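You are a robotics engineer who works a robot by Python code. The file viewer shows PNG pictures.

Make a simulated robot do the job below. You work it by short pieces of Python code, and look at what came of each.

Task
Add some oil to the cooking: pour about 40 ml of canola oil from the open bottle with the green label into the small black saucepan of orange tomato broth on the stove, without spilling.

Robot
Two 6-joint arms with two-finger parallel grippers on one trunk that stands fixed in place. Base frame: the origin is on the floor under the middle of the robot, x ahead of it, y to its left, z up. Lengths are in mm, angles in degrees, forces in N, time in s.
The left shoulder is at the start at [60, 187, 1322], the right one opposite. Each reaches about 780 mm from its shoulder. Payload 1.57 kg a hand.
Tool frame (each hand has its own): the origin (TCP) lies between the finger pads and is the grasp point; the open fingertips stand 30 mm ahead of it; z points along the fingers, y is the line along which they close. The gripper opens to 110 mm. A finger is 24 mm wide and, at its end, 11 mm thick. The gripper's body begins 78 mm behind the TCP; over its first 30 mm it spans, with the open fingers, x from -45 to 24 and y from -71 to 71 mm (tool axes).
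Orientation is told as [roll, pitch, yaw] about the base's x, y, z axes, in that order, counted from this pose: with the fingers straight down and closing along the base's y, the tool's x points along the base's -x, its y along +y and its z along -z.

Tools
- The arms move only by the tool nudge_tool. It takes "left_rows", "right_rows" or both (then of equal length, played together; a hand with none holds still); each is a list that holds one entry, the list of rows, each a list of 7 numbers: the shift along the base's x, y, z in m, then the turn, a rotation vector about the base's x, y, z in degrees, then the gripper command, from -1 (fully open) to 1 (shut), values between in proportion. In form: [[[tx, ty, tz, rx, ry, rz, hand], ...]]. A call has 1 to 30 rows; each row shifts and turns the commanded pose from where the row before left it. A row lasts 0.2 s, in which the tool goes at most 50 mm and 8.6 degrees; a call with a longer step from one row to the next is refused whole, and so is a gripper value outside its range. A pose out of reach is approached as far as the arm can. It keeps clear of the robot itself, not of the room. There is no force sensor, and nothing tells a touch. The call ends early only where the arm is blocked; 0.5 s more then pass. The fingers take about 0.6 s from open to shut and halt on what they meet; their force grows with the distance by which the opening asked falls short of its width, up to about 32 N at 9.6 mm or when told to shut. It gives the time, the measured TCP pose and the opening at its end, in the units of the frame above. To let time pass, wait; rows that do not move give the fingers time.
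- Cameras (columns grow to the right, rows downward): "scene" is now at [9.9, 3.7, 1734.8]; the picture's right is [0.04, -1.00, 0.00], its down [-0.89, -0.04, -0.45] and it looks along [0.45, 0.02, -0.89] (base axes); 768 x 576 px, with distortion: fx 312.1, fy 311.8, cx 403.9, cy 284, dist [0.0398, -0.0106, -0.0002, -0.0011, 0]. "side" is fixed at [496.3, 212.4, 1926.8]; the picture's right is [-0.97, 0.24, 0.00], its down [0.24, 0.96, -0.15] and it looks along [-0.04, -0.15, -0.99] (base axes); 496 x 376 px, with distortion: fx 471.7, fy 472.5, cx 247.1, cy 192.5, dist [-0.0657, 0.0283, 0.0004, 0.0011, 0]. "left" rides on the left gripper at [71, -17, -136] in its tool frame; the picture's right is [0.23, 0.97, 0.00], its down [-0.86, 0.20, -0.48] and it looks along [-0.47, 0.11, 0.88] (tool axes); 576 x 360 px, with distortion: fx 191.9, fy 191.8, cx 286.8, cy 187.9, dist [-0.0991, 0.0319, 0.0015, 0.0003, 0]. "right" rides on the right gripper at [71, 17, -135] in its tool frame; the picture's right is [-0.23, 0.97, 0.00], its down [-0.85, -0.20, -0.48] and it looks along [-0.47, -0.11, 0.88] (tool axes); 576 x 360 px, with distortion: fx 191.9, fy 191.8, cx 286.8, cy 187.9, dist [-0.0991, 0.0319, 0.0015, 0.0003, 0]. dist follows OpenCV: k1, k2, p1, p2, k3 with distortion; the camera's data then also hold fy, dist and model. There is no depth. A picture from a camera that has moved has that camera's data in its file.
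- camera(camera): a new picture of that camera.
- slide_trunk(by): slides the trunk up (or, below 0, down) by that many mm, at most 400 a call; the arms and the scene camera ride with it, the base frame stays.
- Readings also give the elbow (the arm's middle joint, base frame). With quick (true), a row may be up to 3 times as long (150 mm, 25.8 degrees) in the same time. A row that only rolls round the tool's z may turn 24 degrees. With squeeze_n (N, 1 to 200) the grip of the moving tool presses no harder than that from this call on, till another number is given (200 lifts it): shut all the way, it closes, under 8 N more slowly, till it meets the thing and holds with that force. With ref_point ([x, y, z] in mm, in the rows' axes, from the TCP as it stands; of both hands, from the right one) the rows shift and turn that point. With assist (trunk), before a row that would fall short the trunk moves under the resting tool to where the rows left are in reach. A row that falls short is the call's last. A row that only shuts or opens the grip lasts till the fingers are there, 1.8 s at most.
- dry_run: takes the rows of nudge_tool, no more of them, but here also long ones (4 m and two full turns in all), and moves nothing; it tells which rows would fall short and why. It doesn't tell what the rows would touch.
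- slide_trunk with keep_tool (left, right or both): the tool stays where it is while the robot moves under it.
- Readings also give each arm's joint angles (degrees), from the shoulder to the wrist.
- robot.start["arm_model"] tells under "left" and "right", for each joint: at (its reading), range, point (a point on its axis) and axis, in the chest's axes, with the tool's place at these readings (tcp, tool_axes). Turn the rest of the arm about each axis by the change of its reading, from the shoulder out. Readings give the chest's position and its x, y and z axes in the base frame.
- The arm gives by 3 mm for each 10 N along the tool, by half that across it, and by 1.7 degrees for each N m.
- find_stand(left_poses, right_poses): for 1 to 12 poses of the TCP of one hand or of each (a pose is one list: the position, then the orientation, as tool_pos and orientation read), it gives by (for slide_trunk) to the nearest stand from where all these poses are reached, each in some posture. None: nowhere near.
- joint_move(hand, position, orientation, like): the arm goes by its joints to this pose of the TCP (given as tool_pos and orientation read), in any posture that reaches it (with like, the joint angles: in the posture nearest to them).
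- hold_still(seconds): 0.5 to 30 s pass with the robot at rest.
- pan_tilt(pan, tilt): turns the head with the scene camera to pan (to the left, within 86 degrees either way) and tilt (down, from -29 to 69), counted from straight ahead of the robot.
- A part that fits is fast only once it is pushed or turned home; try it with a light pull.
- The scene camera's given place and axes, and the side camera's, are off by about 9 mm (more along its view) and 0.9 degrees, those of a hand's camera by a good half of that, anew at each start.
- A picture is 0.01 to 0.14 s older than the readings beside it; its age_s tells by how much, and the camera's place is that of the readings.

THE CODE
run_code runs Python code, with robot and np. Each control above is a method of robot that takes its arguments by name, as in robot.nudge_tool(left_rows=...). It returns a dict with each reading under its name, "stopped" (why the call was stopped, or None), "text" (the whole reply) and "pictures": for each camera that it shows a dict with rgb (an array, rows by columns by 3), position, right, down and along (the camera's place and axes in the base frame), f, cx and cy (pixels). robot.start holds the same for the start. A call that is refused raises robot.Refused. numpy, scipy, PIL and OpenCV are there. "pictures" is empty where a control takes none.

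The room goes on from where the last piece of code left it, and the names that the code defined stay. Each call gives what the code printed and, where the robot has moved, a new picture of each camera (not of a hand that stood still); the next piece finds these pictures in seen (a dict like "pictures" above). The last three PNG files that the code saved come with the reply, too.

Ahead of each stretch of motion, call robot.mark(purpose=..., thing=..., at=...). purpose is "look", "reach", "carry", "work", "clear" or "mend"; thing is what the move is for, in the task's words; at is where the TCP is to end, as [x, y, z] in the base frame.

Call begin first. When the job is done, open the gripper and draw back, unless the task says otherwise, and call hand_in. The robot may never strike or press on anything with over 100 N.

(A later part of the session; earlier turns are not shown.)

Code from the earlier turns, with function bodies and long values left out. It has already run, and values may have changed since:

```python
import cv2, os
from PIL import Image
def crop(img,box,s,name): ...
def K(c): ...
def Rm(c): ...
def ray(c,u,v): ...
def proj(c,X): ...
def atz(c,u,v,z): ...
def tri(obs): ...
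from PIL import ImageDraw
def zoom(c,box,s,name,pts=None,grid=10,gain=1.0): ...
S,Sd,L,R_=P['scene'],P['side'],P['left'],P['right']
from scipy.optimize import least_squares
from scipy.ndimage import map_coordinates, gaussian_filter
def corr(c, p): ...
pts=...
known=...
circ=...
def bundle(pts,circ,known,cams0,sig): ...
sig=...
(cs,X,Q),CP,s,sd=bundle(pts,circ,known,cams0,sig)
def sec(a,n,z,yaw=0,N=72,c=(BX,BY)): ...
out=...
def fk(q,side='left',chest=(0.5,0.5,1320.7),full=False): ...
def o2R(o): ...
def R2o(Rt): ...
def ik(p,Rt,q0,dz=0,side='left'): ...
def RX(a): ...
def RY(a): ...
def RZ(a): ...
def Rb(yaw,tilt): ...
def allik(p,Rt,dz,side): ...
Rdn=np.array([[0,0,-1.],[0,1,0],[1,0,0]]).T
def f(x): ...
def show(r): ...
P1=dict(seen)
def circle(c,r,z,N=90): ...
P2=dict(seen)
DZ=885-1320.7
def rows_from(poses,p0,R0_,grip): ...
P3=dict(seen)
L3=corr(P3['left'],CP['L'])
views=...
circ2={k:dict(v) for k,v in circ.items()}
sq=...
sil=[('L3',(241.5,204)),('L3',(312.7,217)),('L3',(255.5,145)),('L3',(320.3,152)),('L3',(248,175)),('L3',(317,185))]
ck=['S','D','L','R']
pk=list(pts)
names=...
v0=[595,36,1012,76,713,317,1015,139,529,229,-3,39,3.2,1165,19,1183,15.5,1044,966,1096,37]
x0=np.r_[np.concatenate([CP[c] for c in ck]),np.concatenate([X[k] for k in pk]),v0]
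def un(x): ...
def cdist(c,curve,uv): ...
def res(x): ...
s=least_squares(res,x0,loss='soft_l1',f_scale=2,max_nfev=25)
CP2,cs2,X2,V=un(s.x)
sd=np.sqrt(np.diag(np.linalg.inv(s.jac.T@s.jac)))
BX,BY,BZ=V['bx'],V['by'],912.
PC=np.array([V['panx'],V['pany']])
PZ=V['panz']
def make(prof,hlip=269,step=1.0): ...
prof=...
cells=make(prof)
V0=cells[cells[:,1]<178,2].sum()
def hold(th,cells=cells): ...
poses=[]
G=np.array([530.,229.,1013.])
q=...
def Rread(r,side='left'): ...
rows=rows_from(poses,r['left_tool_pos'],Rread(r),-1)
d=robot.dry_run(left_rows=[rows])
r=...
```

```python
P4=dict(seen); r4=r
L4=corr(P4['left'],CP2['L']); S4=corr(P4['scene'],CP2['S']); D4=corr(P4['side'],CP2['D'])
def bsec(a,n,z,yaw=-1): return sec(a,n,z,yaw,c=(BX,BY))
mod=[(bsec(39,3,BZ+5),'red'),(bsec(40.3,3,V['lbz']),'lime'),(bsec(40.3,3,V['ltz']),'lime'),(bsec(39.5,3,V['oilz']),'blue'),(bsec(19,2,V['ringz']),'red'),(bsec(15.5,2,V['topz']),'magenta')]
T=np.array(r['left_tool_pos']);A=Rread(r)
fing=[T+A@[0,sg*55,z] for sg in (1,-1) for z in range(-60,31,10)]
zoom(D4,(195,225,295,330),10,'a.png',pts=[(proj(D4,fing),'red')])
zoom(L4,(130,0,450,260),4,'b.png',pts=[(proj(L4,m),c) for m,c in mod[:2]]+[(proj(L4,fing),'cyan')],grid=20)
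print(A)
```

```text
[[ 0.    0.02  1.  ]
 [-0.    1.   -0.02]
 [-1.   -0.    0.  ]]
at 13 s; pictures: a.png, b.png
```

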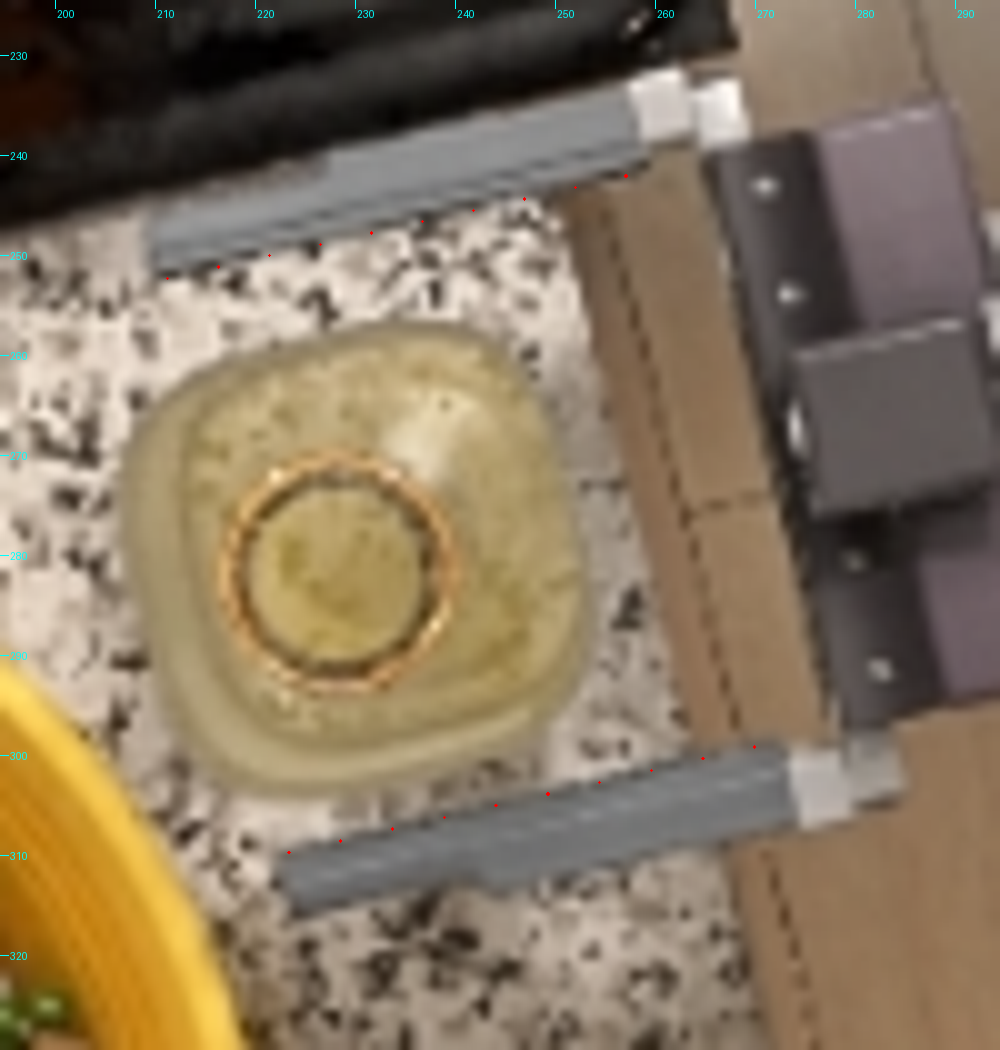

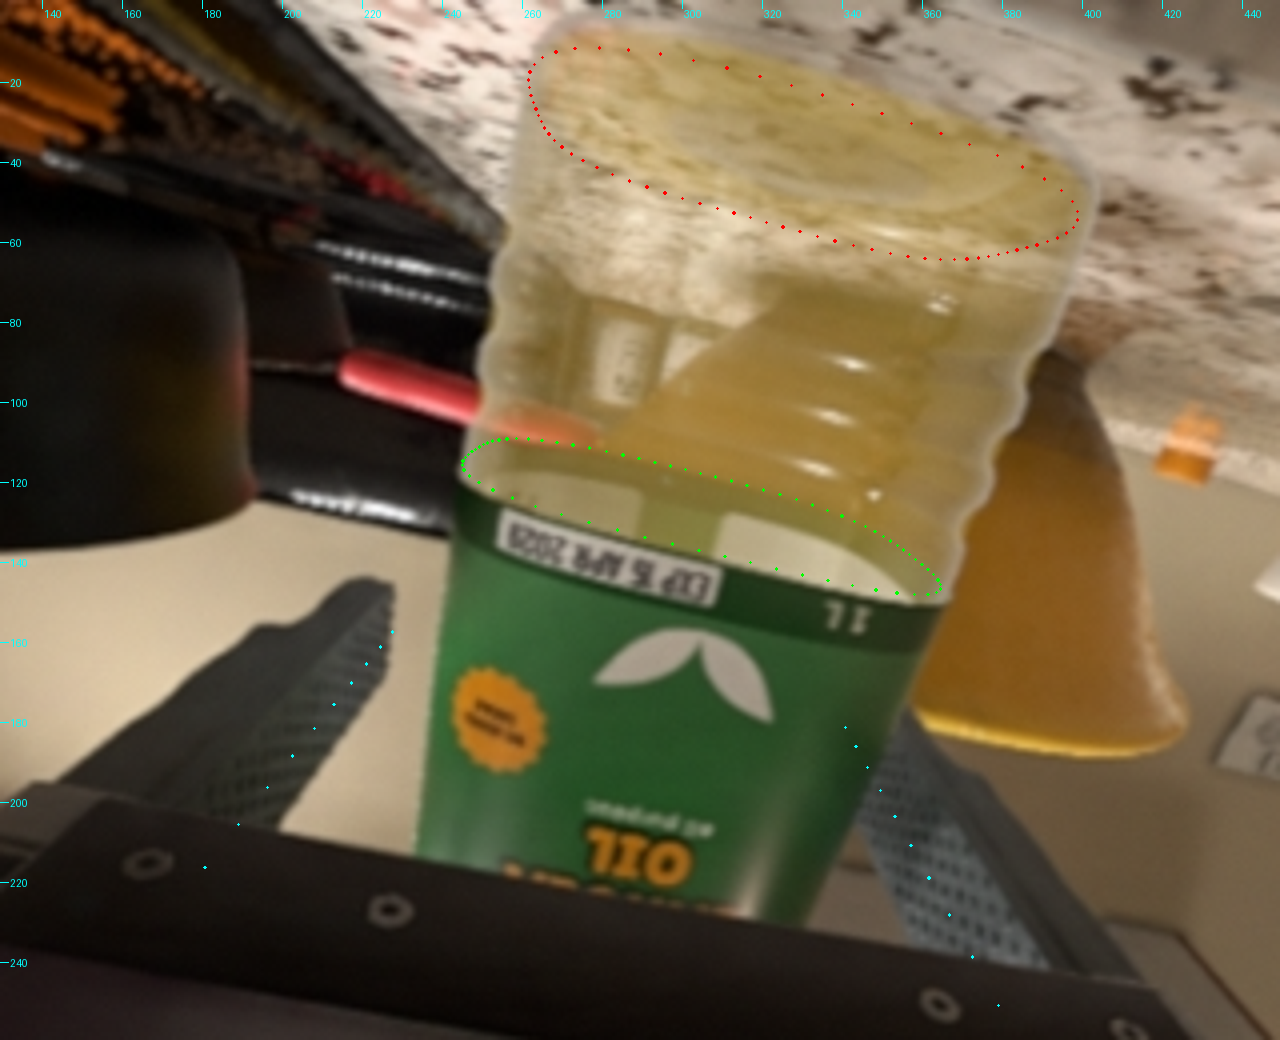

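```python
robot.mark(purpose='reach',thing='bottle of canola oil',at=[530.5,229.3,1014])
r=robot.nudge_tool(left_rows=[[[0.002,0.003,-0.0015,0,0,0,-0.75],[0,0,0,0,0,0,1]]],squeeze_n=26); show(r)
```

```text
stopped None; time_s 13.9; left_tool_pos [531.7, 229.9, 1012.2]; left_orientation [-34.3, -89.8, 33.1]; left_gripper_width 76.9; left_joint angles [11.5, 0.2, 0.0, 136.1, -17.3, -47.6, 11.9]; right_tool_pos [395.1, -94.7, 1013.7]; chest position [0.5, 0.3, 884.9];
at 14 s; pictures: scene, left, side
```

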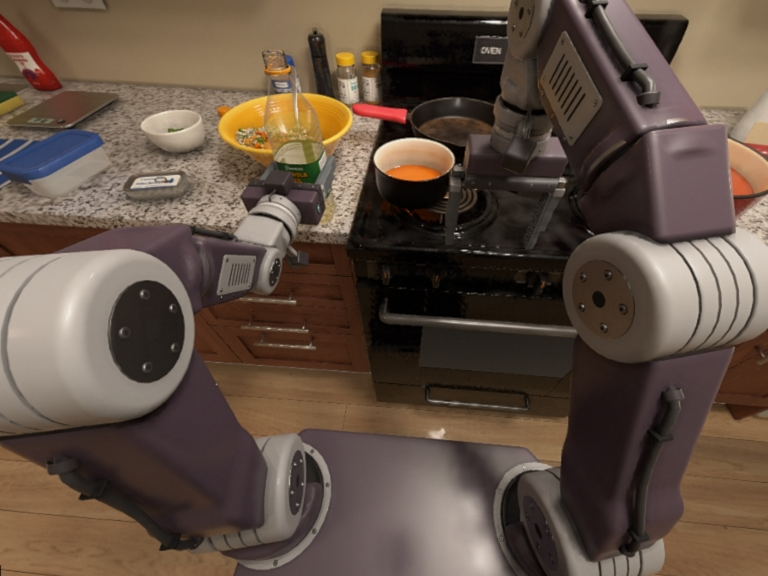

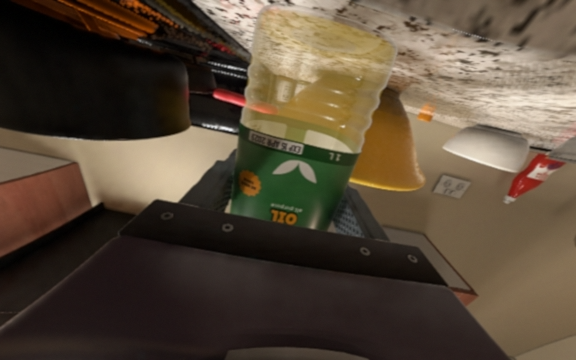

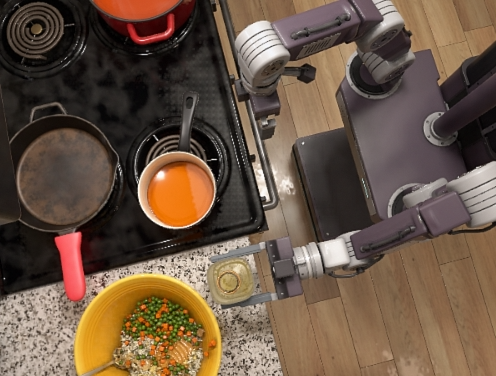

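```python
P5=dict(seen); r5=r
S5=corr(P5['scene'],CP2['S']); D5=corr(P5['side'],CP2['D'])
def edge_cols(img,cols,vguess,half=4,chan=None):
    out_=[]
    f=img.astype(float)
    for u,vg in zip(cols,vguess):
        v0=int(round(vg)); seg=chan(f[v0-half:v0+half+1,u])
        a=seg[:2].mean(); b=seg[-2:].mean()
        w=(seg[2:-2]-b)/(a-b)
        out_.append(v0-half+1.5+w.sum())
    return np.array(out_)
cB=lambda p:p[:,2]
cBR=lambda p:p[:,2]/p[:,0]
cRB=lambda p:(p[:,0]-p[:,2])
cL=lambda p:p@[.3,.59,.11]
def arc(c,r_,z,cols,cen=None):
    cen=PC if cen is None else cen
    t=np.linspace(-1.3,1.3,200)+0.05; p=proj(c,np.stack([cen[0]+r_*np.cos(t),cen[1]+r_*np.sin(t),np.full(200,z)],1))[::-1]
    return np.interp(cols,p[:,0],p[:,1])
cols=np.arange(401,433)
for nm,Pk in [('2',P2),('3',P3),('4',P4),('5',P5)]:
    c=corr(Pk['scene'],CP2['S'])
    g=arc(c,69,952.5,cols); gr=arc(c,77.2,PZ,cols)
    e=edge_cols(c['rgb'],cols,g,4,cB); e2=edge_cols(c['rgb'],cols,g,4,cRB); er=edge_cols(c['rgb'],cols,gr,3,cL)
    print(nm,c['position'],'B',(e-g).mean().round(3),(e-g).std().round(2),'R-B',(e2-g).mean().round(3),(e2-g).std().round(2),'rim',(er-gr).mean().round(3),(er-gr).std().round(2),'abs',e.mean().round(3),er.mean().round(3),(e-er).mean().round(3))
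print(S5['rgb'][132:172,412])
print('px per mm z',(arc(S5,69,953.5,cols)-arc(S5,69,952.5,cols)).mean(),'per mm r',(arc(S5,70,952.5,cols)-arc(S5,69,952.5,cols)).mean())
# liquid circle from the side picture
im=D5['rgb'].astype(float); ep=[]
c0=np.array([180,193.5])
for a in np.radians(np.arange(125,320,6)):
    rr=np.arange(29,38.01,.25); uu=c0[0]+rr*np.cos(a); vv=c0[1]+rr*np.sin(a)
    sg=map_coordinates(im[...,2]/(im[...,0]+1),[vv,uu],order=1); lo=sg[:6].mean(); hi=sg[-12:].max(); k=np.argmax(sg>(lo+hi)/2)
    ep.append((uu[k],vv[k]))
ep=np.array(ep)
e=edge_cols(S5['rgb'],cols,arc(S5,69,952.5,cols),4,cB)
def f(x):
    cv=circle(x[:2],x[2],x[3],180)
    return np.r_[[cdist(D5,cv,p) for p in ep],e-arc(S5,x[2],x[3],cols,x[:2]),(x[:2]-PC)/1.0]
s=least_squares(f,[*PC,69,952],loss='soft_l1',f_scale=.5); print(s.x,s.fun.round(1))
LQ=s.x
L5=corr(P5['left'],CP2['L'])
zoom(L4,(0,60,220,160),6,'a.png',gain=0.45,pts=[(proj(L4,circle(PC,77.2,PZ,200)),'lime'),(proj(L4,circle(PC,LQ[2]+2.5,LQ[3],200)),'red')])
zoom(L3,(50,70,230,190),7,'b.png',gain=0.45,pts=[(proj(cs2['L3'],circle(PC,77.2,PZ,200)),'lime'),(proj(cs2['L3'],circle(PC,LQ[2]+2.5,LQ[3],200)),'red')])
```

```text
2 [  29.28   10.03 1320.25] B -0.566 0.13 R-B 0.129 0.16 rim -0.454 0.18 abs 164.904 137.691 27.213
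3 [  28.38    9.83 1320.45] B -0.458 0.13 R-B 0.199 0.14 rim -0.333 0.17 abs 165.162 138.001 27.161
4 [  28.78    9.83 1320.45] B -0.479 0.12 R-B 0.195 0.14 rim -0.352 0.16 abs 165.139 137.968 27.171
5 [  28.88   10.23 1320.45] B -0.478 0.16 R-B 0.196 0.14 rim -0.359 0.17 abs 165.12 137.943 27.178
[[ 12   5   1]
 [ 10   3   0]
 [ 11   3   0]
 [ 10   2   0]
 [  8   2   0]
 [ 91  85  75]
 [205 197 180]
 [244 231 206]
 [235 214 184]
 [224 197 162]
 [225 192 155]
 [224 186 149]
 [220 179 142]
 [219 176 139]
 [215 172 134]
 [213 169 131]
 [211 166 126]
 [208 160 117]
 [202 153 107]
 [200 150 106]
 [198 149 108]
 [196 150 112]
 [195 151 113]
 [194 150 113]
 [193 150 114]
 [187 145 110]
 [183 142 107]
 [178 138 105]
 [171 134 102]
 [166 131  99]
 [165 130  98]
 [172 129  95]
 [180 118  75]
 [189 103  47]
 [208 105  37]
 [219 109  33]
 [226 115  35]
 [232 120  39]
 [234 124  42]
 [235 125  44]]
px per mm z -0.43143325062107607 per mm r -0.26055941140006134
[593.42  34.82  72.83 953.26] [-0.1  0.   0.1  0.  -0.6 -0.4 -0.   0.1  0.5  0.6  0.7  0.5  0.5  0.8 -3.7 -3.7 -3.7 -3.8 -3.9  0.4  0.  -0.2 -0.4 -0.7 -0.9 -0.9 -0.7  1.   1.7
  1.7  1.2  1.   0.2  0.1  0.1  0.1  0.1  0.1  0.1  0.1  0.1  0.1 -0.1 -0.2 -0.  -0.   0.1  0.1  0.1  0.  -0.1 -0.2 -0.2 -0.2 -0.5 -0.4 -0.4 -0.2
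 -0.1 -0.1  0.1  0.3  0.1  0.2  0.1 -3.5  0.4]
at 14 s; pictures: a.png, b.png
```

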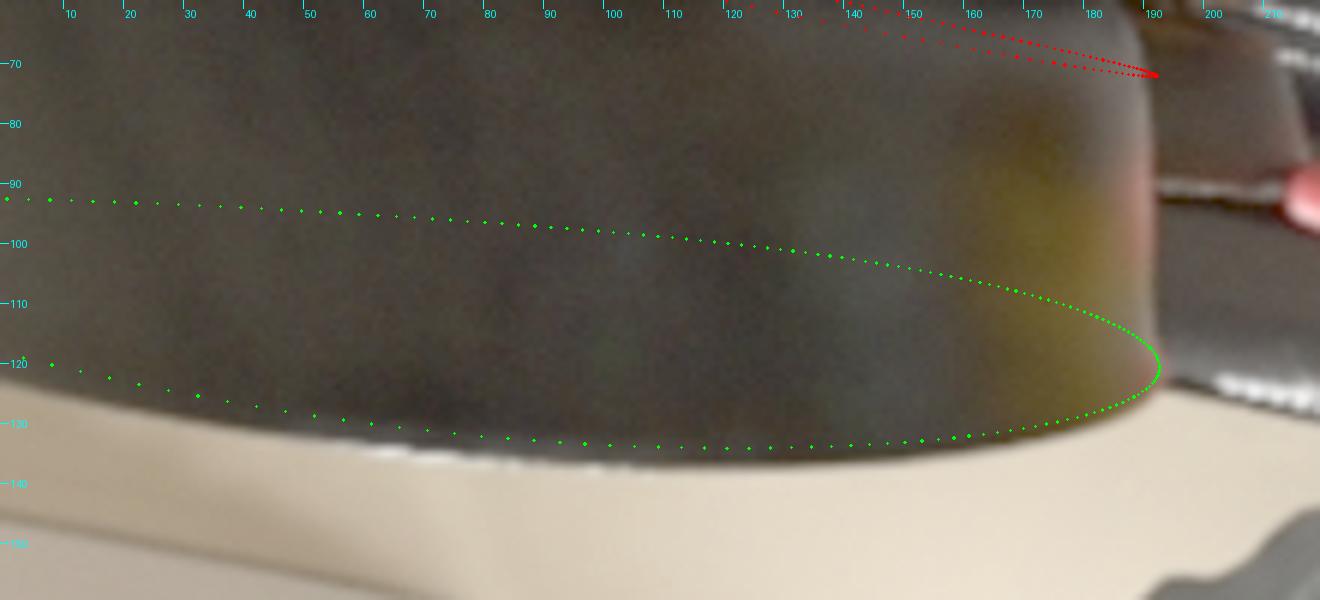

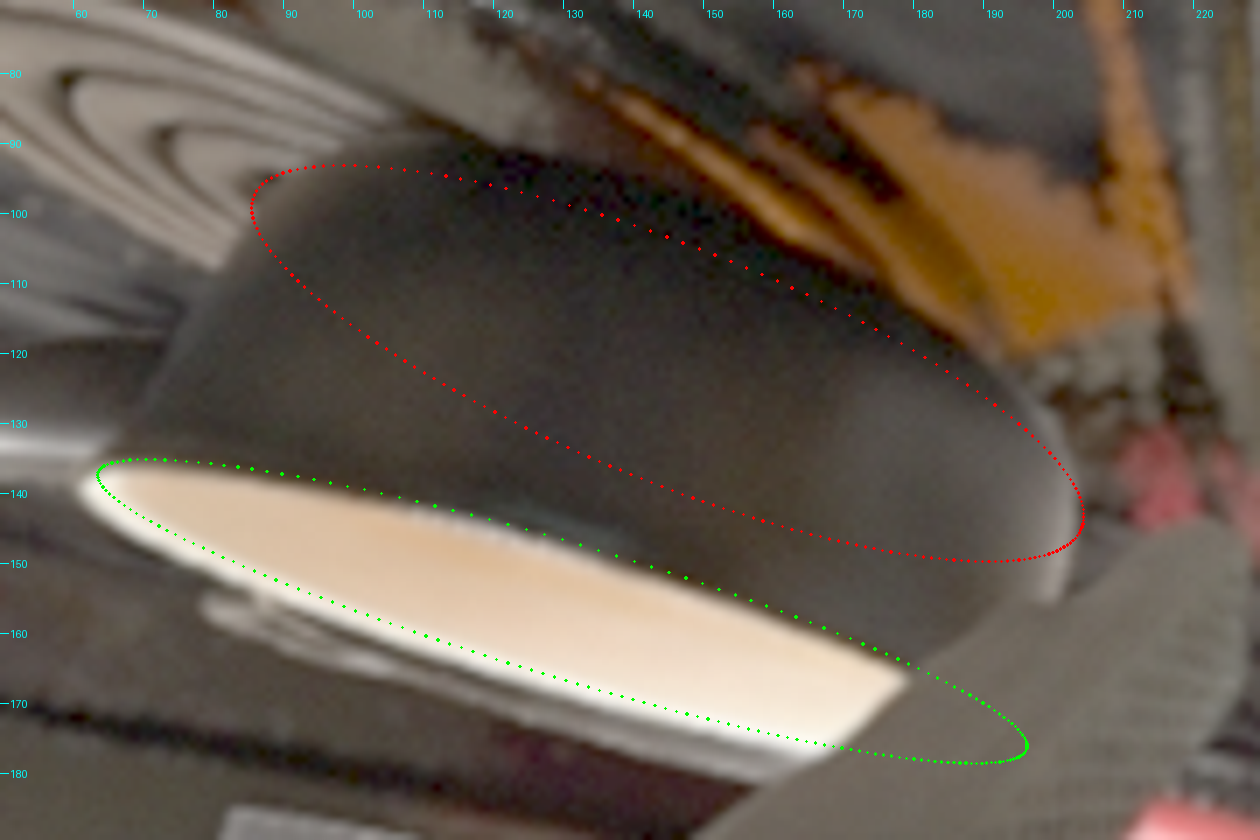

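```python
T5=np.array(r5['left_tool_pos']); A5=Rread(r5); print(A5)
YAW=18.; HG=100.
dP=RZ(YAW)@[0,-1,0]; nP=RZ(YAW)@[1,0,0]
lipb=np.array([0,-14,269-HG])
lip76=np.r_[595.5,34.6,1049.]-31*dP-12*nP
TP=lip76-Rb(YAW,76)@lipb; print('pour tcp',TP,'lip',lip76)
oprof=np.array([[0,32],[8,40.3],[175,40.3],[190,38.5],[205,33],[222,25],[240,16.5],[248,16],[249,19],[254,19],[255,15.5],[269,15.5]])
surf=np.concatenate([sec(np.interp(h,*oprof.T),np.interp(h,[180,240],[3,2]),h-HG,0,48,(0,0)) for h in np.arange(0,270,3.)])
bowlc=circle((V['bowlx'],V['bowly']),V['bowlr'],V['bowlz'],300); rimc=circle((595.5,34.6),77.2,1010,200)
from scipy.spatial import cKDTree
def clear(T,B):
    p=surf@B.T+T; t=cKDTree(p); return dict(bowl=t.query(bowlc)[0].min().round(),pan=t.query(rimc)[0].min().round(),counter=(p[:,2].min()-912).round())
tl=[0,0,0.7,2.5,5.5,9.5,14,19,24,29,34,39,44,48.5,53,57,60.5,63.5,65.7,67.2,68]
zl=[4,12,20,25,28,29,29,29,28,27,26,24.5,23,21,19,17,15,13.5,12.5,12,12]
poses=[];q=np.array(r5['left_joint angles'],float)
for th,dzl in zip(tl,zl):
    w=np.clip(th/55,0,1); w=1-(1-w)**1.5
    T=np.r_[T5[:2]+(TP[:2]-T5[:2])*w,T5[2]+dzl*1.0+(TP[2]-T5[2]-12)*w]
    B=Rb(-1.2+(YAW+1.2)*w,th); Rt=B@Rdn; poses.append((T,Rt))
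    q,e=ik(T,Rt,q,DZ); print(th,T.round(),q.round(),clear(T,B))
carry=poses
for th in (72,76,78,80):
    T=TP if th<=76 else lip76-Rb(YAW,th)@lipb
    q,e=ik(T,Rb(YAW,th)@Rdn,q,DZ); print(th,T.round(),q.round(),clear(T,Rb(YAW,th)))
rows=rows_from(carry,T5,RZ(-1.2)@Rdn,1)
print(robot.dry_run(left_rows=[rows+rows_from([(TP,Rb(YAW,76)@Rdn),(T,Rb(YAW,80)@Rdn)],*carry[-1],1)])['text'])
```

```text
[[-0.    0.02  1.  ]
 [-0.    1.   -0.02]
 [-1.   -0.   -0.  ]]
pour tcp [ 522.79  219.55 1021.7 ] lip [ 574.51   60.37 1049.  ]
0 [ 532.  230. 1016.] [ 12.   0.   0. 135. -18. -47.  13.] {'bowl': np.float64(20.0), 'pan': np.float64(85.0), 'counter': np.float64(4.0)}
0 [ 532.  230. 1024.] [ 12.  -1.   0. 134. -19. -45.  13.] {'bowl': np.float64(20.0), 'pan': np.float64(85.0), 'counter': np.float64(12.0)}
0.7 [ 532.  230. 1032.] [ 11.  -2.   0. 133. -18. -43.  13.] {'bowl': np.float64(21.0), 'pan': np.float64(86.0), 'counter': np.float64(20.0)}
2.5 [ 531.  229. 1037.] [ 10.  -3.   0. 133. -16. -41.   9.] {'bowl': np.float64(21.0), 'pan': np.float64(86.0), 'counter': np.float64(24.0)}
5.5 [ 530.  228. 1040.] [  9.  -4.   0. 133. -11. -40.   3.] {'bowl': np.float64(21.0), 'pan': np.float64(87.0), 'counter': np.float64(25.0)}
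9.5 [ 529.  227. 1041.] [  6.  -4.   0. 133.  -4. -39.  -6.] {'bowl': np.float64(22.0), 'pan': np.float64(88.0), 'counter': np.float64(25.0)}
14 [ 529.  226. 1040.] [  4.  -4.   0. 133.   3. -39. -16.] {'bowl': np.float64(23.0), 'pan': np.float64(87.0), 'counter': np.float64(24.0)}
19 [ 528.  225. 1040.] [  1.  -4.   0. 134.  11. -40. -27.] {'bowl': np.float64(25.0), 'pan': np.float64(86.0), 'counter': np.float64(23.0)}
24 [ 527.  224. 1039.] [ -1.  -4.   0. 134.  17. -41. -37.] {'bowl': np.float64(26.0), 'pan': np.float64(84.0), 'counter': np.float64(22.0)}
29 [ 526.  223. 1038.] [ -4.  -4.   0. 134.  23. -42. -47.] {'bowl': np.float64(28.0), 'pan': np.float64(81.0), 'counter': np.float64(23.0)}
34 [ 525.  222. 1036.] [ -5.  -3.   0. 133.  28. -44. -55.] {'bowl': np.float64(29.0), 'pan': np.float64(76.0), 'counter': np.float64(23.0)}
39 [ 524.  221. 1035.] [ -7.  -3.   0. 133.  32. -45. -63.] {'bowl': np.float64(31.0), 'pan': np.float64(70.0), 'counter': np.float64(25.0)}
44 [ 524.  220. 1033.] [ -9.  -2.   0. 133.  35. -47. -70.] {'bowl': np.float64(32.0), 'pan': np.float64(63.0), 'counter': np.float64(27.0)}
48.5 [ 523.  220. 1031.] [-10.  -2.   0. 133.  37. -48. -76.] {'bowl': np.float64(33.0), 'pan': np.float64(56.0), 'counter': np.float64(28.0)}
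53 [ 523.  220. 1029.] [-10.  -1.   0. 133.  39. -49. -81.] {'bowl': np.float64(34.0), 'pan': np.float64(49.0), 'counter': np.float64(30.0)}
57 [ 523.  220. 1027.] [-10.  -1.   0. 133.  39. -50. -85.] {'bowl': np.float64(34.0), 'pan': np.float64(42.0), 'counter': np.float64(31.0)}
60.5 [ 523.  220. 1025.] [-10.  -1.   0. 134.  39. -50. -88.] {'bowl': np.float64(34.0), 'pan': np.float64(35.0), 'counter': np.float64(33.0)}
63.5 [ 523.  220. 1023.] [-10.  -0.   0. 134.  38. -50. -90.] {'bowl': np.float64(34.0), 'pan': np.float64(30.0), 'counter': np.float64(35.0)}
65.7 [ 523.  220. 1022.] [-10.  -0.   0. 134.  38. -50. -92.] {'bowl': np.float64(34.0), 'pan': np.float64(27.0), 'counter': np.float64(36.0)}
67.2 [ 523.  220. 1022.] [-10.  -0.   0. 134.  38. -51. -94.] {'bowl': np.float64(34.0), 'pan': np.float64(24.0), 'counter': np.float64(37.0)}
68 [ 523.  220. 1022.] [-10.  -0.   0. 134.  38. -51. -94.] {'bowl': np.float64(34.0), 'pan': np.float64(23.0), 'counter': np.float64(38.0)}
72 [ 523.  220. 1022.] [-10.  -0.   0. 134.  38. -51. -98.] {'bowl': np.float64(34.0), 'pan': np.float64(17.0), 'counter': np.float64(43.0)}
76 [ 523.  220. 1022.] [ -10.   -0.    0.  134.   38.  -51. -102.] {'bowl': np.float64(34.0), 'pan': np.float64(11.0), 'counter': np.float64(49.0)}
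78 [ 523.  220. 1028.] [ -10.   -1.    0.  133.   39.  -49. -106.] {'bowl': np.float64(34.0), 'pan': np.float64(13.0), 'counter': np.float64(57.0)}
80 [ 522.  221. 1033.] [ -10.   -2.    0.  133.   39.  -48. -109.] {'bowl': np.float64(35.0), 'pan': np.float64(16.0), 'counter': np.float64(66.0)}
every row is in reach
at 14 s; pictures: scene, side
```

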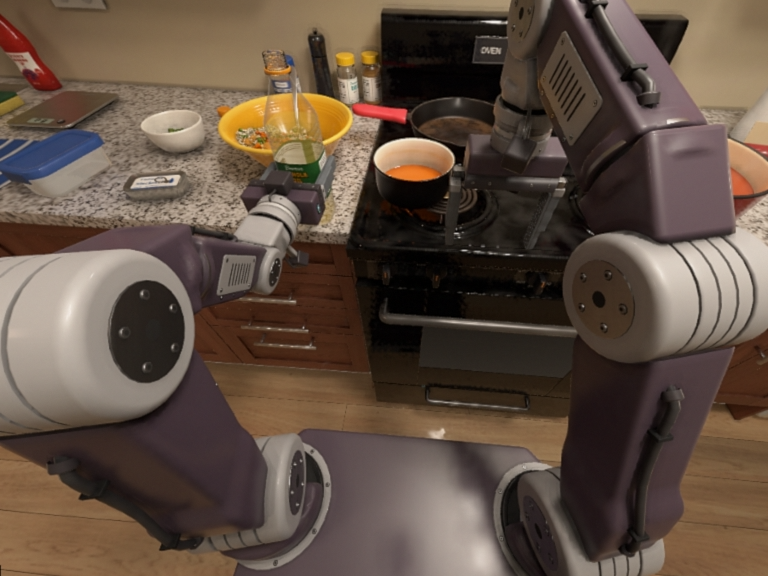

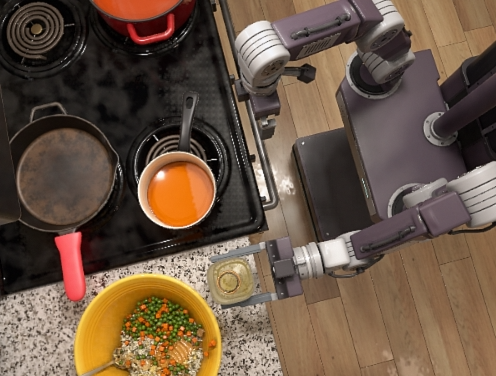

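```python
lip76=lip76+[0,0,4]; TP=TP+[0,0,4]
tl=[0,0,0,1,3,6,10,14.5,19.5,24.5,29.5,34.5,39.5,44.5,49,53,56.5,59.5,62,63.8,65]
zl=[5,14,20,23,26,28,29,29,29,28,27,26,24.5,23,21,19,17,15,13.5,12.5,12]
carry=[]
for th,dzl in zip(tl,zl):
    w=np.clip(th/55,0,1); w=1-(1-w)**1.5
    T=np.r_[T5[:2]+(TP[:2]-T5[:2])*w,T5[2]+dzl*1.0+(TP[2]-T5[2]-12)*w]
    carry.append((T,Rb(-1.2+(YAW+1.2)*w,th)@Rdn))
rows=rows_from(carry,T5,RZ(-1.2)@Rdn,1)
def labelshift(img,ref=P5['left']['rgb']):
    g=lambda a:cv2.cvtColor(a,cv2.COLOR_RGB2GRAY).astype(np.float32)
    tpl=g(ref)[150:205,240:325]; m=cv2.matchTemplate(g(img)[130:225,220:345],tpl,cv2.TM_CCOEFF_NORMED)
    _,mx,_,loc=cv2.minMaxLoc(m); return loc[0]-20,loc[1]-20,round(mx,2)
robot.mark(purpose='carry',thing='bottle of canola oil',at=TP.round().tolist())
r=robot.nudge_tool(left_rows=[rows[:3]]); show(r); print(list(r['pictures']))
pl=r['pictures'].get('left') or robot.camera(camera='left')['pictures']['left']
ls=labelshift(pl['rgb']); print(ls)
if abs(ls[0])<=3 and abs(ls[1])<=3 and r['left_gripper_width']>73:
    r=robot.nudge_tool(left_rows=[rows[3:]]); show(r); TH=65.
```

```text
stopped None; time_s 15.2; left_tool_pos [530.6, 229.9, 1031.4]; left_orientation [-93.9, -89.9, 92.8]; left_gripper_width 76.6; left_joint angles [11.6, -2.7, 0.0, 133.8, -18.9, -42.8, 14.2]; right_tool_pos [395.3, -93.6, 1014.5]; chest position [1.6, 0.5, 885.9]; 
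[]
(0, 0, 1.0)
stopped None; time_s 19.1; left_tool_pos [523.6, 219.8, 1025.7]; left_orientation [90.2, -24.9, -72.3]; left_gripper_width 76.9; left_joint angles [-10.5, -1.2, 0.0, 134.2, 38.2, -50.2, -92.0]; right_tool_pos [395.3, -93.8, 1014.4]; chest position [1.6, 0.3, 885.9];
at 19 s; pictures: scene, left, side
```

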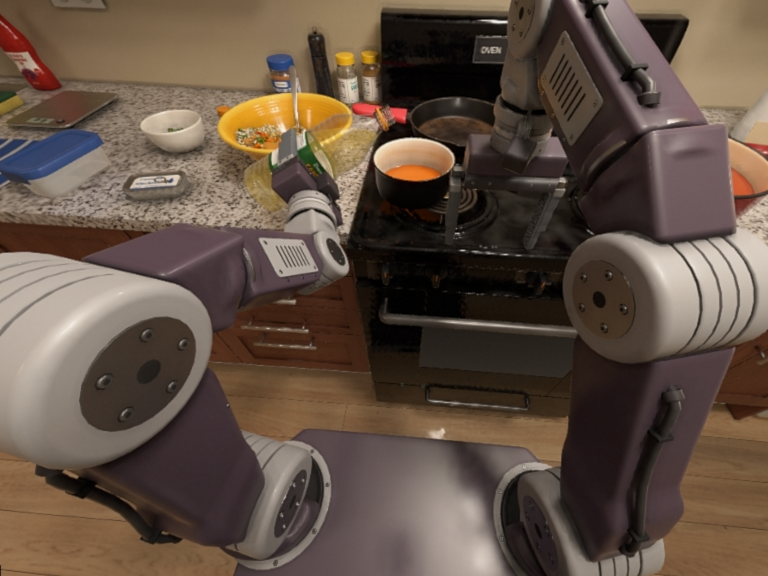

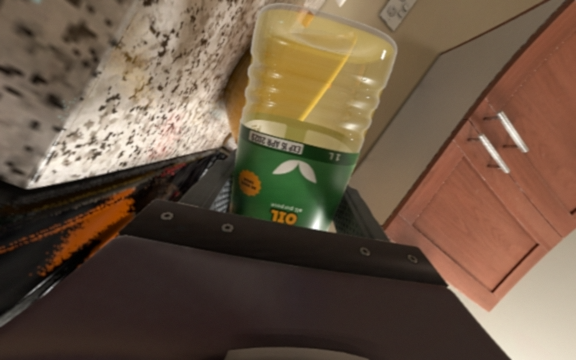

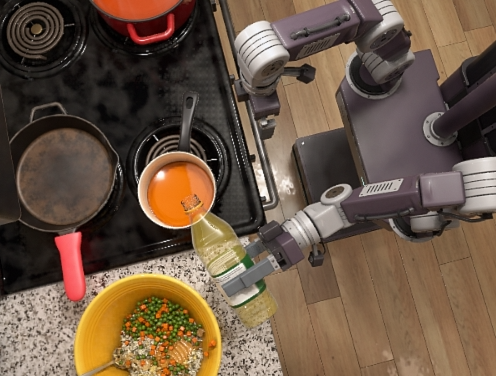

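```python
P6=dict(seen); r6=r
S6=corr(P6['scene'],CP2['S']); D6=corr(P6['side'],CP2['D'])
print(labelshift(P6['left']['rgb']))
T6=np.array(r['left_tool_pos']); B6=Rread(r)@Rdn.T; print(np.degrees(np.arccos(B6[2,2])))
def level(th,Vol):
    t=np.radians(th); e=cells[:,0]*np.sin(t)+cells[:,1]*np.cos(t); o=np.argsort(e); return np.interp(Vol,np.cumsum(cells[o,2]),e[o])
def surfline(T,B,e0):
    th=np.arccos(B[2,2]); pts_=[]
    for h in np.arange(0,269,2.):
        y=(e0-h*np.cos(th))/np.sin(th); a=np.interp(h,prof[:,0],prof[:,1]); n=np.interp(h,prof[:,0],prof[:,2])
        if abs(y)<a:
            x=(a**n-abs(y)**n)**(1/n); pts_+= [[x,y,h-HG],[-x,y,h-HG]]
    return np.array(pts_)@B.T+T
sl=surfline(T6,B6,level(65,V0)); print('surface z',sl[:,2].mean(),'lip',T6+B6@lipb)
m6=[(sec(19,2,V['ringz']-BZ-HG,0,36,(0,0))@B6.T+T6,'red'),(sec(15.5,2,269-HG,0,36,(0,0))@B6.T+T6,'magenta'),(sl,'cyan')]
zoom(S6,(300,85,460,200),8,'a.png',pts=[(proj(S6,m),c) for m,c in m6])
zoom(S6,(300,85,460,200),8,'b.png',gain=0.7)
zoom(D6,(135,145,265,300),7,'c.png',pts=[(proj(D6,m),c) for m,c in m6])
for nm,Pk in [('5',P5),('6',P6)]:
    c=corr(Pk['scene'],CP2['S'])
    g=arc(c,69,952.5,cols); gr=arc(c,77.2,PZ,cols)
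    e=edge_cols(c['rgb'],cols,g,4,cB); e2=edge_cols(c['rgb'],cols,g,4,cRB); er=edge_cols(c['rgb'],cols,gr,3,cL)
    print(nm,c['position'],'B',(e-g).mean().round(3),(e-g).std().round(2),'R-B',(e2-g).mean().round(3),(e2-g).std().round(2),'rim',(er-gr).mean().round(3),(er-gr).std().round(2),'abs',e.mean().round(3),er.mean().round(3),(e-er).mean().round(3))
```

```text
(0, 0, 0.88)
65.10000000000001
surface z 1063.731046694925 lip [ 572.04   68.17 1084.16]
5 [  28.88   10.23 1320.45] B -0.478 0.16 R-B 0.196 0.14 rim -0.359 0.17 abs 165.12 137.943 27.178
6 [  30.09   10.23 1320.45] B -0.493 0.14 R-B 0.189 0.17 rim -0.407 0.17 abs 165.054 137.806 27.247
at 19 s; pictures: a.png, b.png, c.png
```

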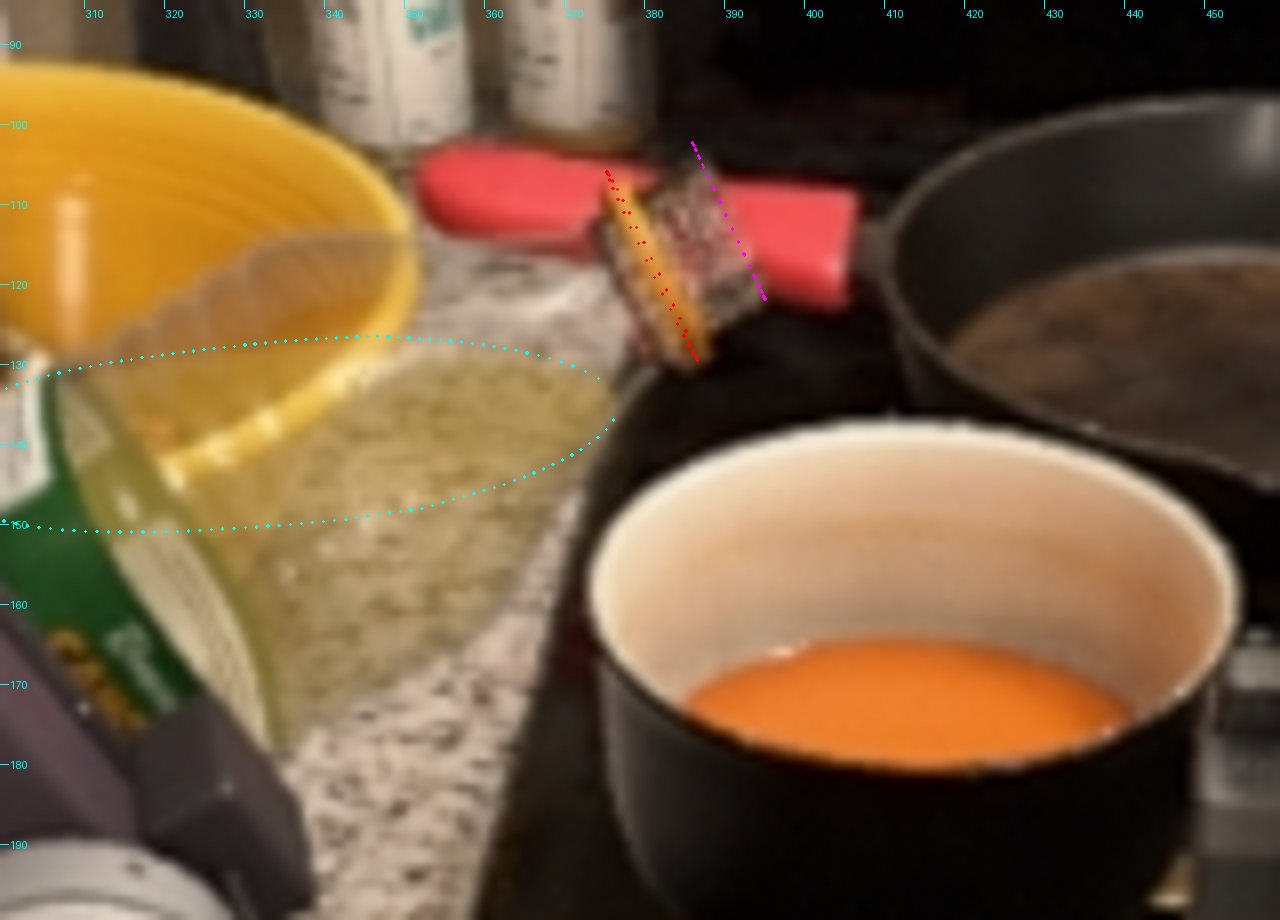

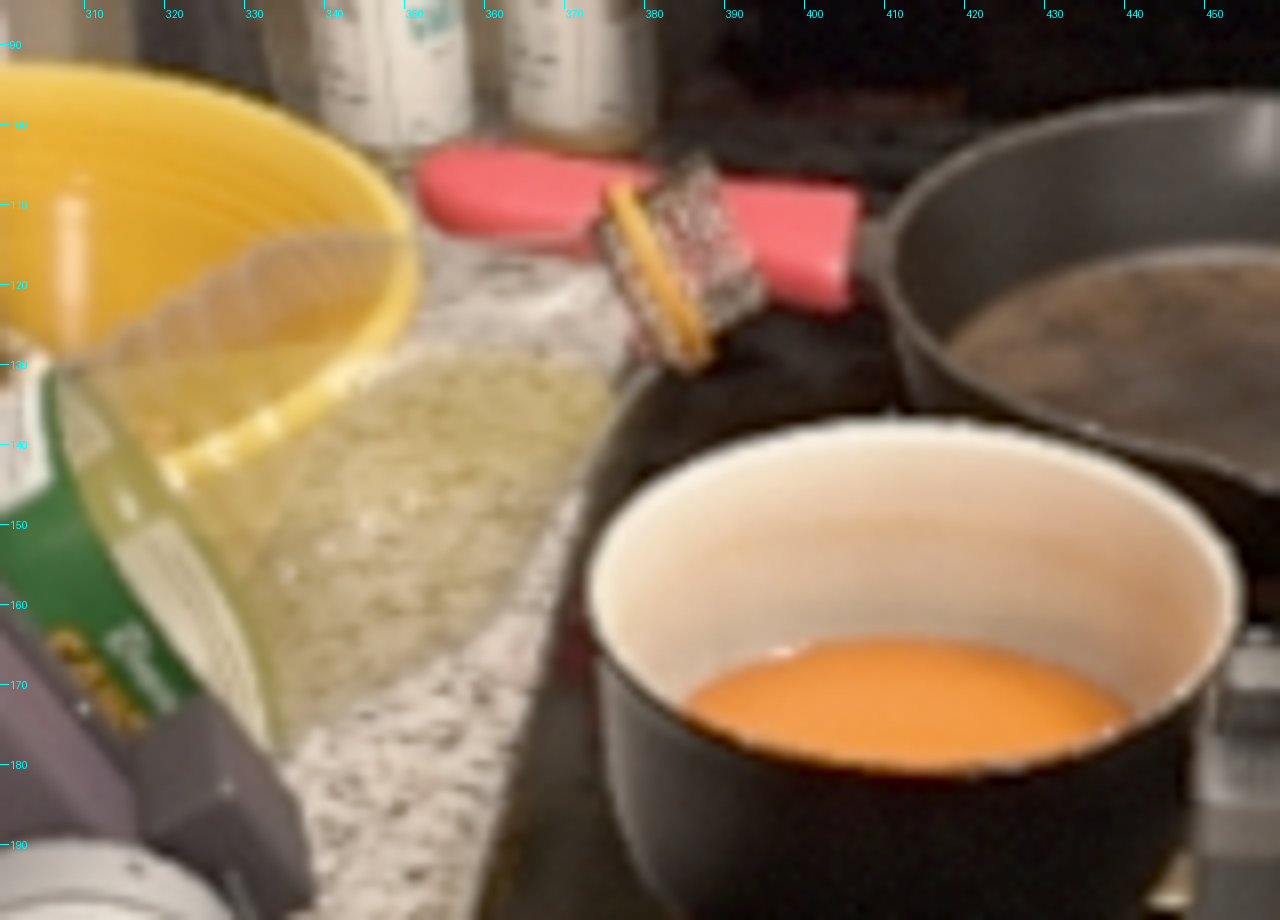

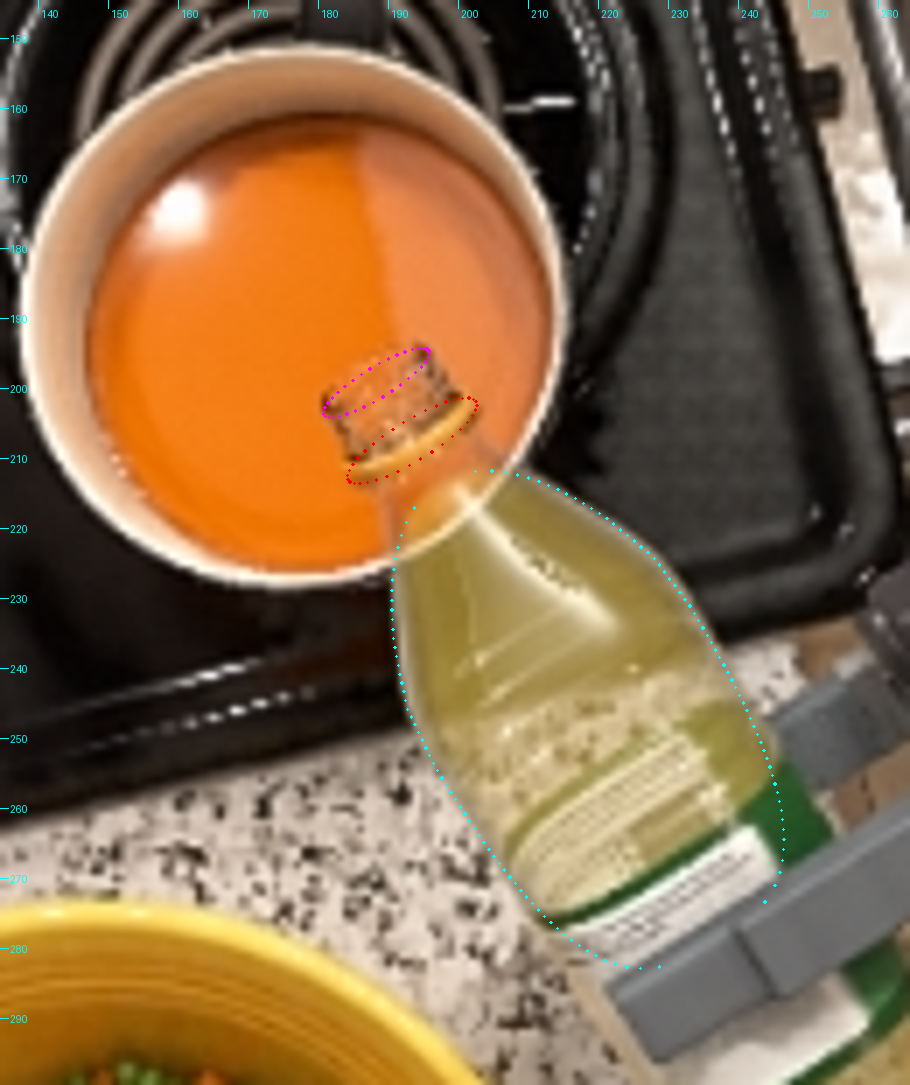

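```python
import time
ref=P6['scene']['rgb']
def gray(a): return cv2.GaussianBlur(cv2.cvtColor(a,cv2.COLOR_RGB2GRAY).astype(np.float32),(0,0),1.0)
def camshift(img,boxes=((35,62,470,505),(50,100,332,385),(92,135,425,490),(228,243,300,345))):
    o=[]
    for (a,b,c,d) in boxes:
        W=np.eye(2,3,dtype=np.float32)
        try:
            _,W=cv2.findTransformECC(gray(ref[a:b,c:d]),gray(img[a:b,c:d]),W,cv2.MOTION_TRANSLATION,(3,30,1e-5),None,1); o.append(W[:,2].copy())
        except cv2.error: o.append([np.nan,np.nan])
    return np.array(o)
colsR=np.arange(413,435)
gR=arc(S6,69,952.5,colsR)-0.8; grR=arc(S6,77.2,PZ,colsR)
def edge_sub(img,cols,vg,chan,half=3.5):
    f=chan(img[120:200].reshape(-1,3).astype(float)).reshape(80,-1); vg=np.array(vg,float)
    off=np.arange(-half-1,half+1.01,.25)
    for it in range(3):
        sg=map_coordinates(f,[vg[:,None]+off[None]-120,np.repeat(cols[:,None],len(off),1)],order=1).mean(0)
        a=sg[:5].mean(); b=sg[-5:].mean(); w=(sg[4:-4]-b)/(a-b)
        dv=-half+np.trapezoid(w,dx=.25); vg=vg+dv
    return vg.mean(),a,b
def raw(img):
    e,a,b=edge_sub(img,colsR,gR,cB,2.5); er,_,_=edge_sub(img,colsR,grR,cL,2.0)
    cs_=camshift(img); return e,er,cs_[:,1],a,b
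for nm,Pk in [('2',P2),('3',P3),('4',P4),('5',P5),('6',P6)]:
    t0=time.time(); e,er,cs_,a,b=raw(Pk['scene']['rgb']); print(nm,round(e,3),round(er,3),round(e-er,3),cs_.round(3),round(e-np.nanmean(cs_[:3]),3),round(a),round(b),round(time.time()-t0,3))
print('lip px',proj(S6,lip76))
for v_ in (0.03,0.15,0.3,0.45):
    tt=np.linspace(0,0.14,6); print(v_,proj(S6,lip76+np.outer(tt*v_*1000,dP)-np.outer(4905*tt**2,[0,0,1])).round(0).tolist())
```

```text
2 165.599 138.252 27.347 [ 0.04  0.02 -0.04 -0.34] 165.592 87 28 0.023
3 165.884 138.572 27.312 [ 0.68  0.47  0.32 -0.31] 165.397 90 29 0.02
4 165.861 138.544 27.317 [ 0.5   0.33  0.27 -0.3 ] 165.497 90 29 0.019
5 165.818 138.516 27.303 [ 0.51  0.3   0.26 -1.12] 165.458 90 29 0.019
6 165.788 138.386 27.402 [ 0.  0. -0. -0.] 165.788 89 28 0.006
lip px [[399.11 138.34]]
0.03 [[399.0, 138.0], [400.0, 140.0], [400.0, 147.0], [400.0, 157.0], [401.0, 170.0], [401.0, 186.0]]
0.15 [[399.0, 138.0], [401.0, 140.0], [404.0, 146.0], [406.0, 156.0], [408.0, 170.0], [409.0, 185.0]]
0.3 [[399.0, 138.0], [404.0, 140.0], [408.0, 146.0], [412.0, 156.0], [416.0, 169.0], [419.0, 184.0]]
0.45 [[399.0, 138.0], [406.0, 140.0], [413.0, 145.0], [419.0, 155.0], [425.0, 168.0], [429.0, 183.0]]
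at 19 s; pictures: none, as the robot has not moved
```

```python
from scipy.ndimage import median_filter
colsR=np.arange(420,436)
gR=arc(S6,69,952.5,colsR)-0.8; grR=arc(S6,77.2,PZ,colsR)
def mval(img):
    e,a,b=edge_sub(img,colsR,gR,cB,2.5); er,_,_=edge_sub(img,colsR,grR,cL,2.0); return e-er
def stream(img):
    f=img.astype(float); br=f[...,2]/(f[...,0]+1); best=0
    vv=np.arange(147,161)[:,None]; uu=np.arange(388,430)[None]
    for sl_ in (0,.15,.3,.45):
        p=map_coordinates(br,[vv+0*uu,uu+sl_*(vv-154)],order=1).mean(0)
        d=np.abs(p-median_filter(p,11,mode='nearest'))[5:-5]; best=max(best,d.max())
    return best
print([(round(mval(Pk['scene']['rgb']),3),round(stream(Pk['scene']['rgb']),3)) for Pk in (P2,P3,P4,P5,P6)])
MLPX=34.
def pourpose(th):
    T=lip76-Rb(YAW,th)@lipb
    if th<74.5:
        T745=lip76-Rb(YAW,74.5)@lipb; T=T745+(TP-T745)*min(1,(74.5-th)/9.5)
    return T,Rb(YAW,th)@Rdn
def tilt(seq):
    global TH,r
    rows=rows_from([pourpose(t) for t in seq],*pourpose(TH),1)
    r=robot.nudge_tool(left_rows=[rows]); TH=seq[-1]; return r
log=[]
def snap():
    c=robot.camera(camera='scene'); img=c['pictures']['scene']['rgb']
    th=np.degrees(np.arccos((o2R(c['left_orientation'])@Rdn.T)[2,2])) if 'left_orientation' in c else np.nan
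    e=dict(t=c.get('time_s',np.nan),cmd=TH,th=th,m=mval(img),st=stream(img),pic=c['pictures']['scene']); log.append(e); return e
M0=mval(ref)
robot.mark(purpose='work',thing='pour canola oil into the small saucepan',at=TP.round().tolist())
tilt([66.5,68.5,70.5,72.2,73.5,74.2]); e=snap()
if abs(e['m']-M0)<0.12 and e['st']<0.02: M0=e['m']
vol=lambda e:(M0-e['m'])*MLPX
t_on=None; extra=False; t_start=time.time()
try:
    for it in range(25):
        if vol(e)>=15: break
        if t_on is None and (e['st']>0.022 or vol(e)>5): t_on=e['t']
        if t_on is None:
            if TH>=79.5: break
            tilt([TH+0.4,TH+0.8])
        elif not extra:
            extra=True
            if vol(e)<7: tilt([TH+0.7])
        elif e['t']-t_on>4.5: break
        e=snap()
finally:
    thmax=TH
    tilt([TH-2,TH-3.5,TH-4.2])
e=snap(); show(r)
for e in log: print(e['t'],round(e['cmd'],1),round(e['th'],2),round(vol(e),1),round(e['st'],3))
def sheet(L_,name,box=(345,110,460,190),s=4,nc=3):
    ims=[]
    for e in L_:
        im=Image.fromarray(e['pic']['rgb']).crop(box); im=im.resize((im.width*s,im.height*s),Image.BICUBIC)
        ImageDraw.Draw(im).text((3,3),'%.1f s %.1f deg %.1f ml'%(e['t'],e['th'],vol(e)),fill=(0,255,255)); ims.append(im)
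    W,H=ims[0].size; o=Image.new('RGB',(W*nc,H*((len(ims)+nc-1)//nc)))
    for i,im in enumerate(ims): o.paste(im,(W*(i%nc),H*(i//nc)))
    o.save(name)
sheet(log[-12:],'a.png')
```

```text
[(np.float64(27.527), np.float64(0.004)), (np.float64(27.486), np.float64(0.003)), (np.float64(27.501), np.float64(0.004)), (np.float64(27.497), np.float64(0.003)), (np.float64(27.592), np.float64(0.003))]
stopped None; time_s 33.5; left_tool_pos [521.8, 219.4, 1025.1]; left_orientation [90.2, -14.2, -72.3]; left_gripper_width 76.9; left_joint angles [-10.6, -1.6, 0.0, 134.5, 38.3, -50.1, -102.7]; right_tool_pos [395.3, -93.8, 1014.4]; chest position [1.6, 0.3, 885.9]; 
nan 74.2 nan 0.0 0.005
nan 75.0 nan 0.2 0.002
nan 75.8 nan -0.7 0.005
nan 76.6 nan 1.4 0.003
nan 77.4 nan -22.7 0.004
nan 78.2 nan -26.0 0.004
nan 79.0 nan -2.6 0.006
nan 79.8 nan 9.6 0.01
nan 79.8 nan 16.9 0.019
nan 75.6 nan 11.1 0.003
at 34 s; pictures: scene, left, side, a.png
```

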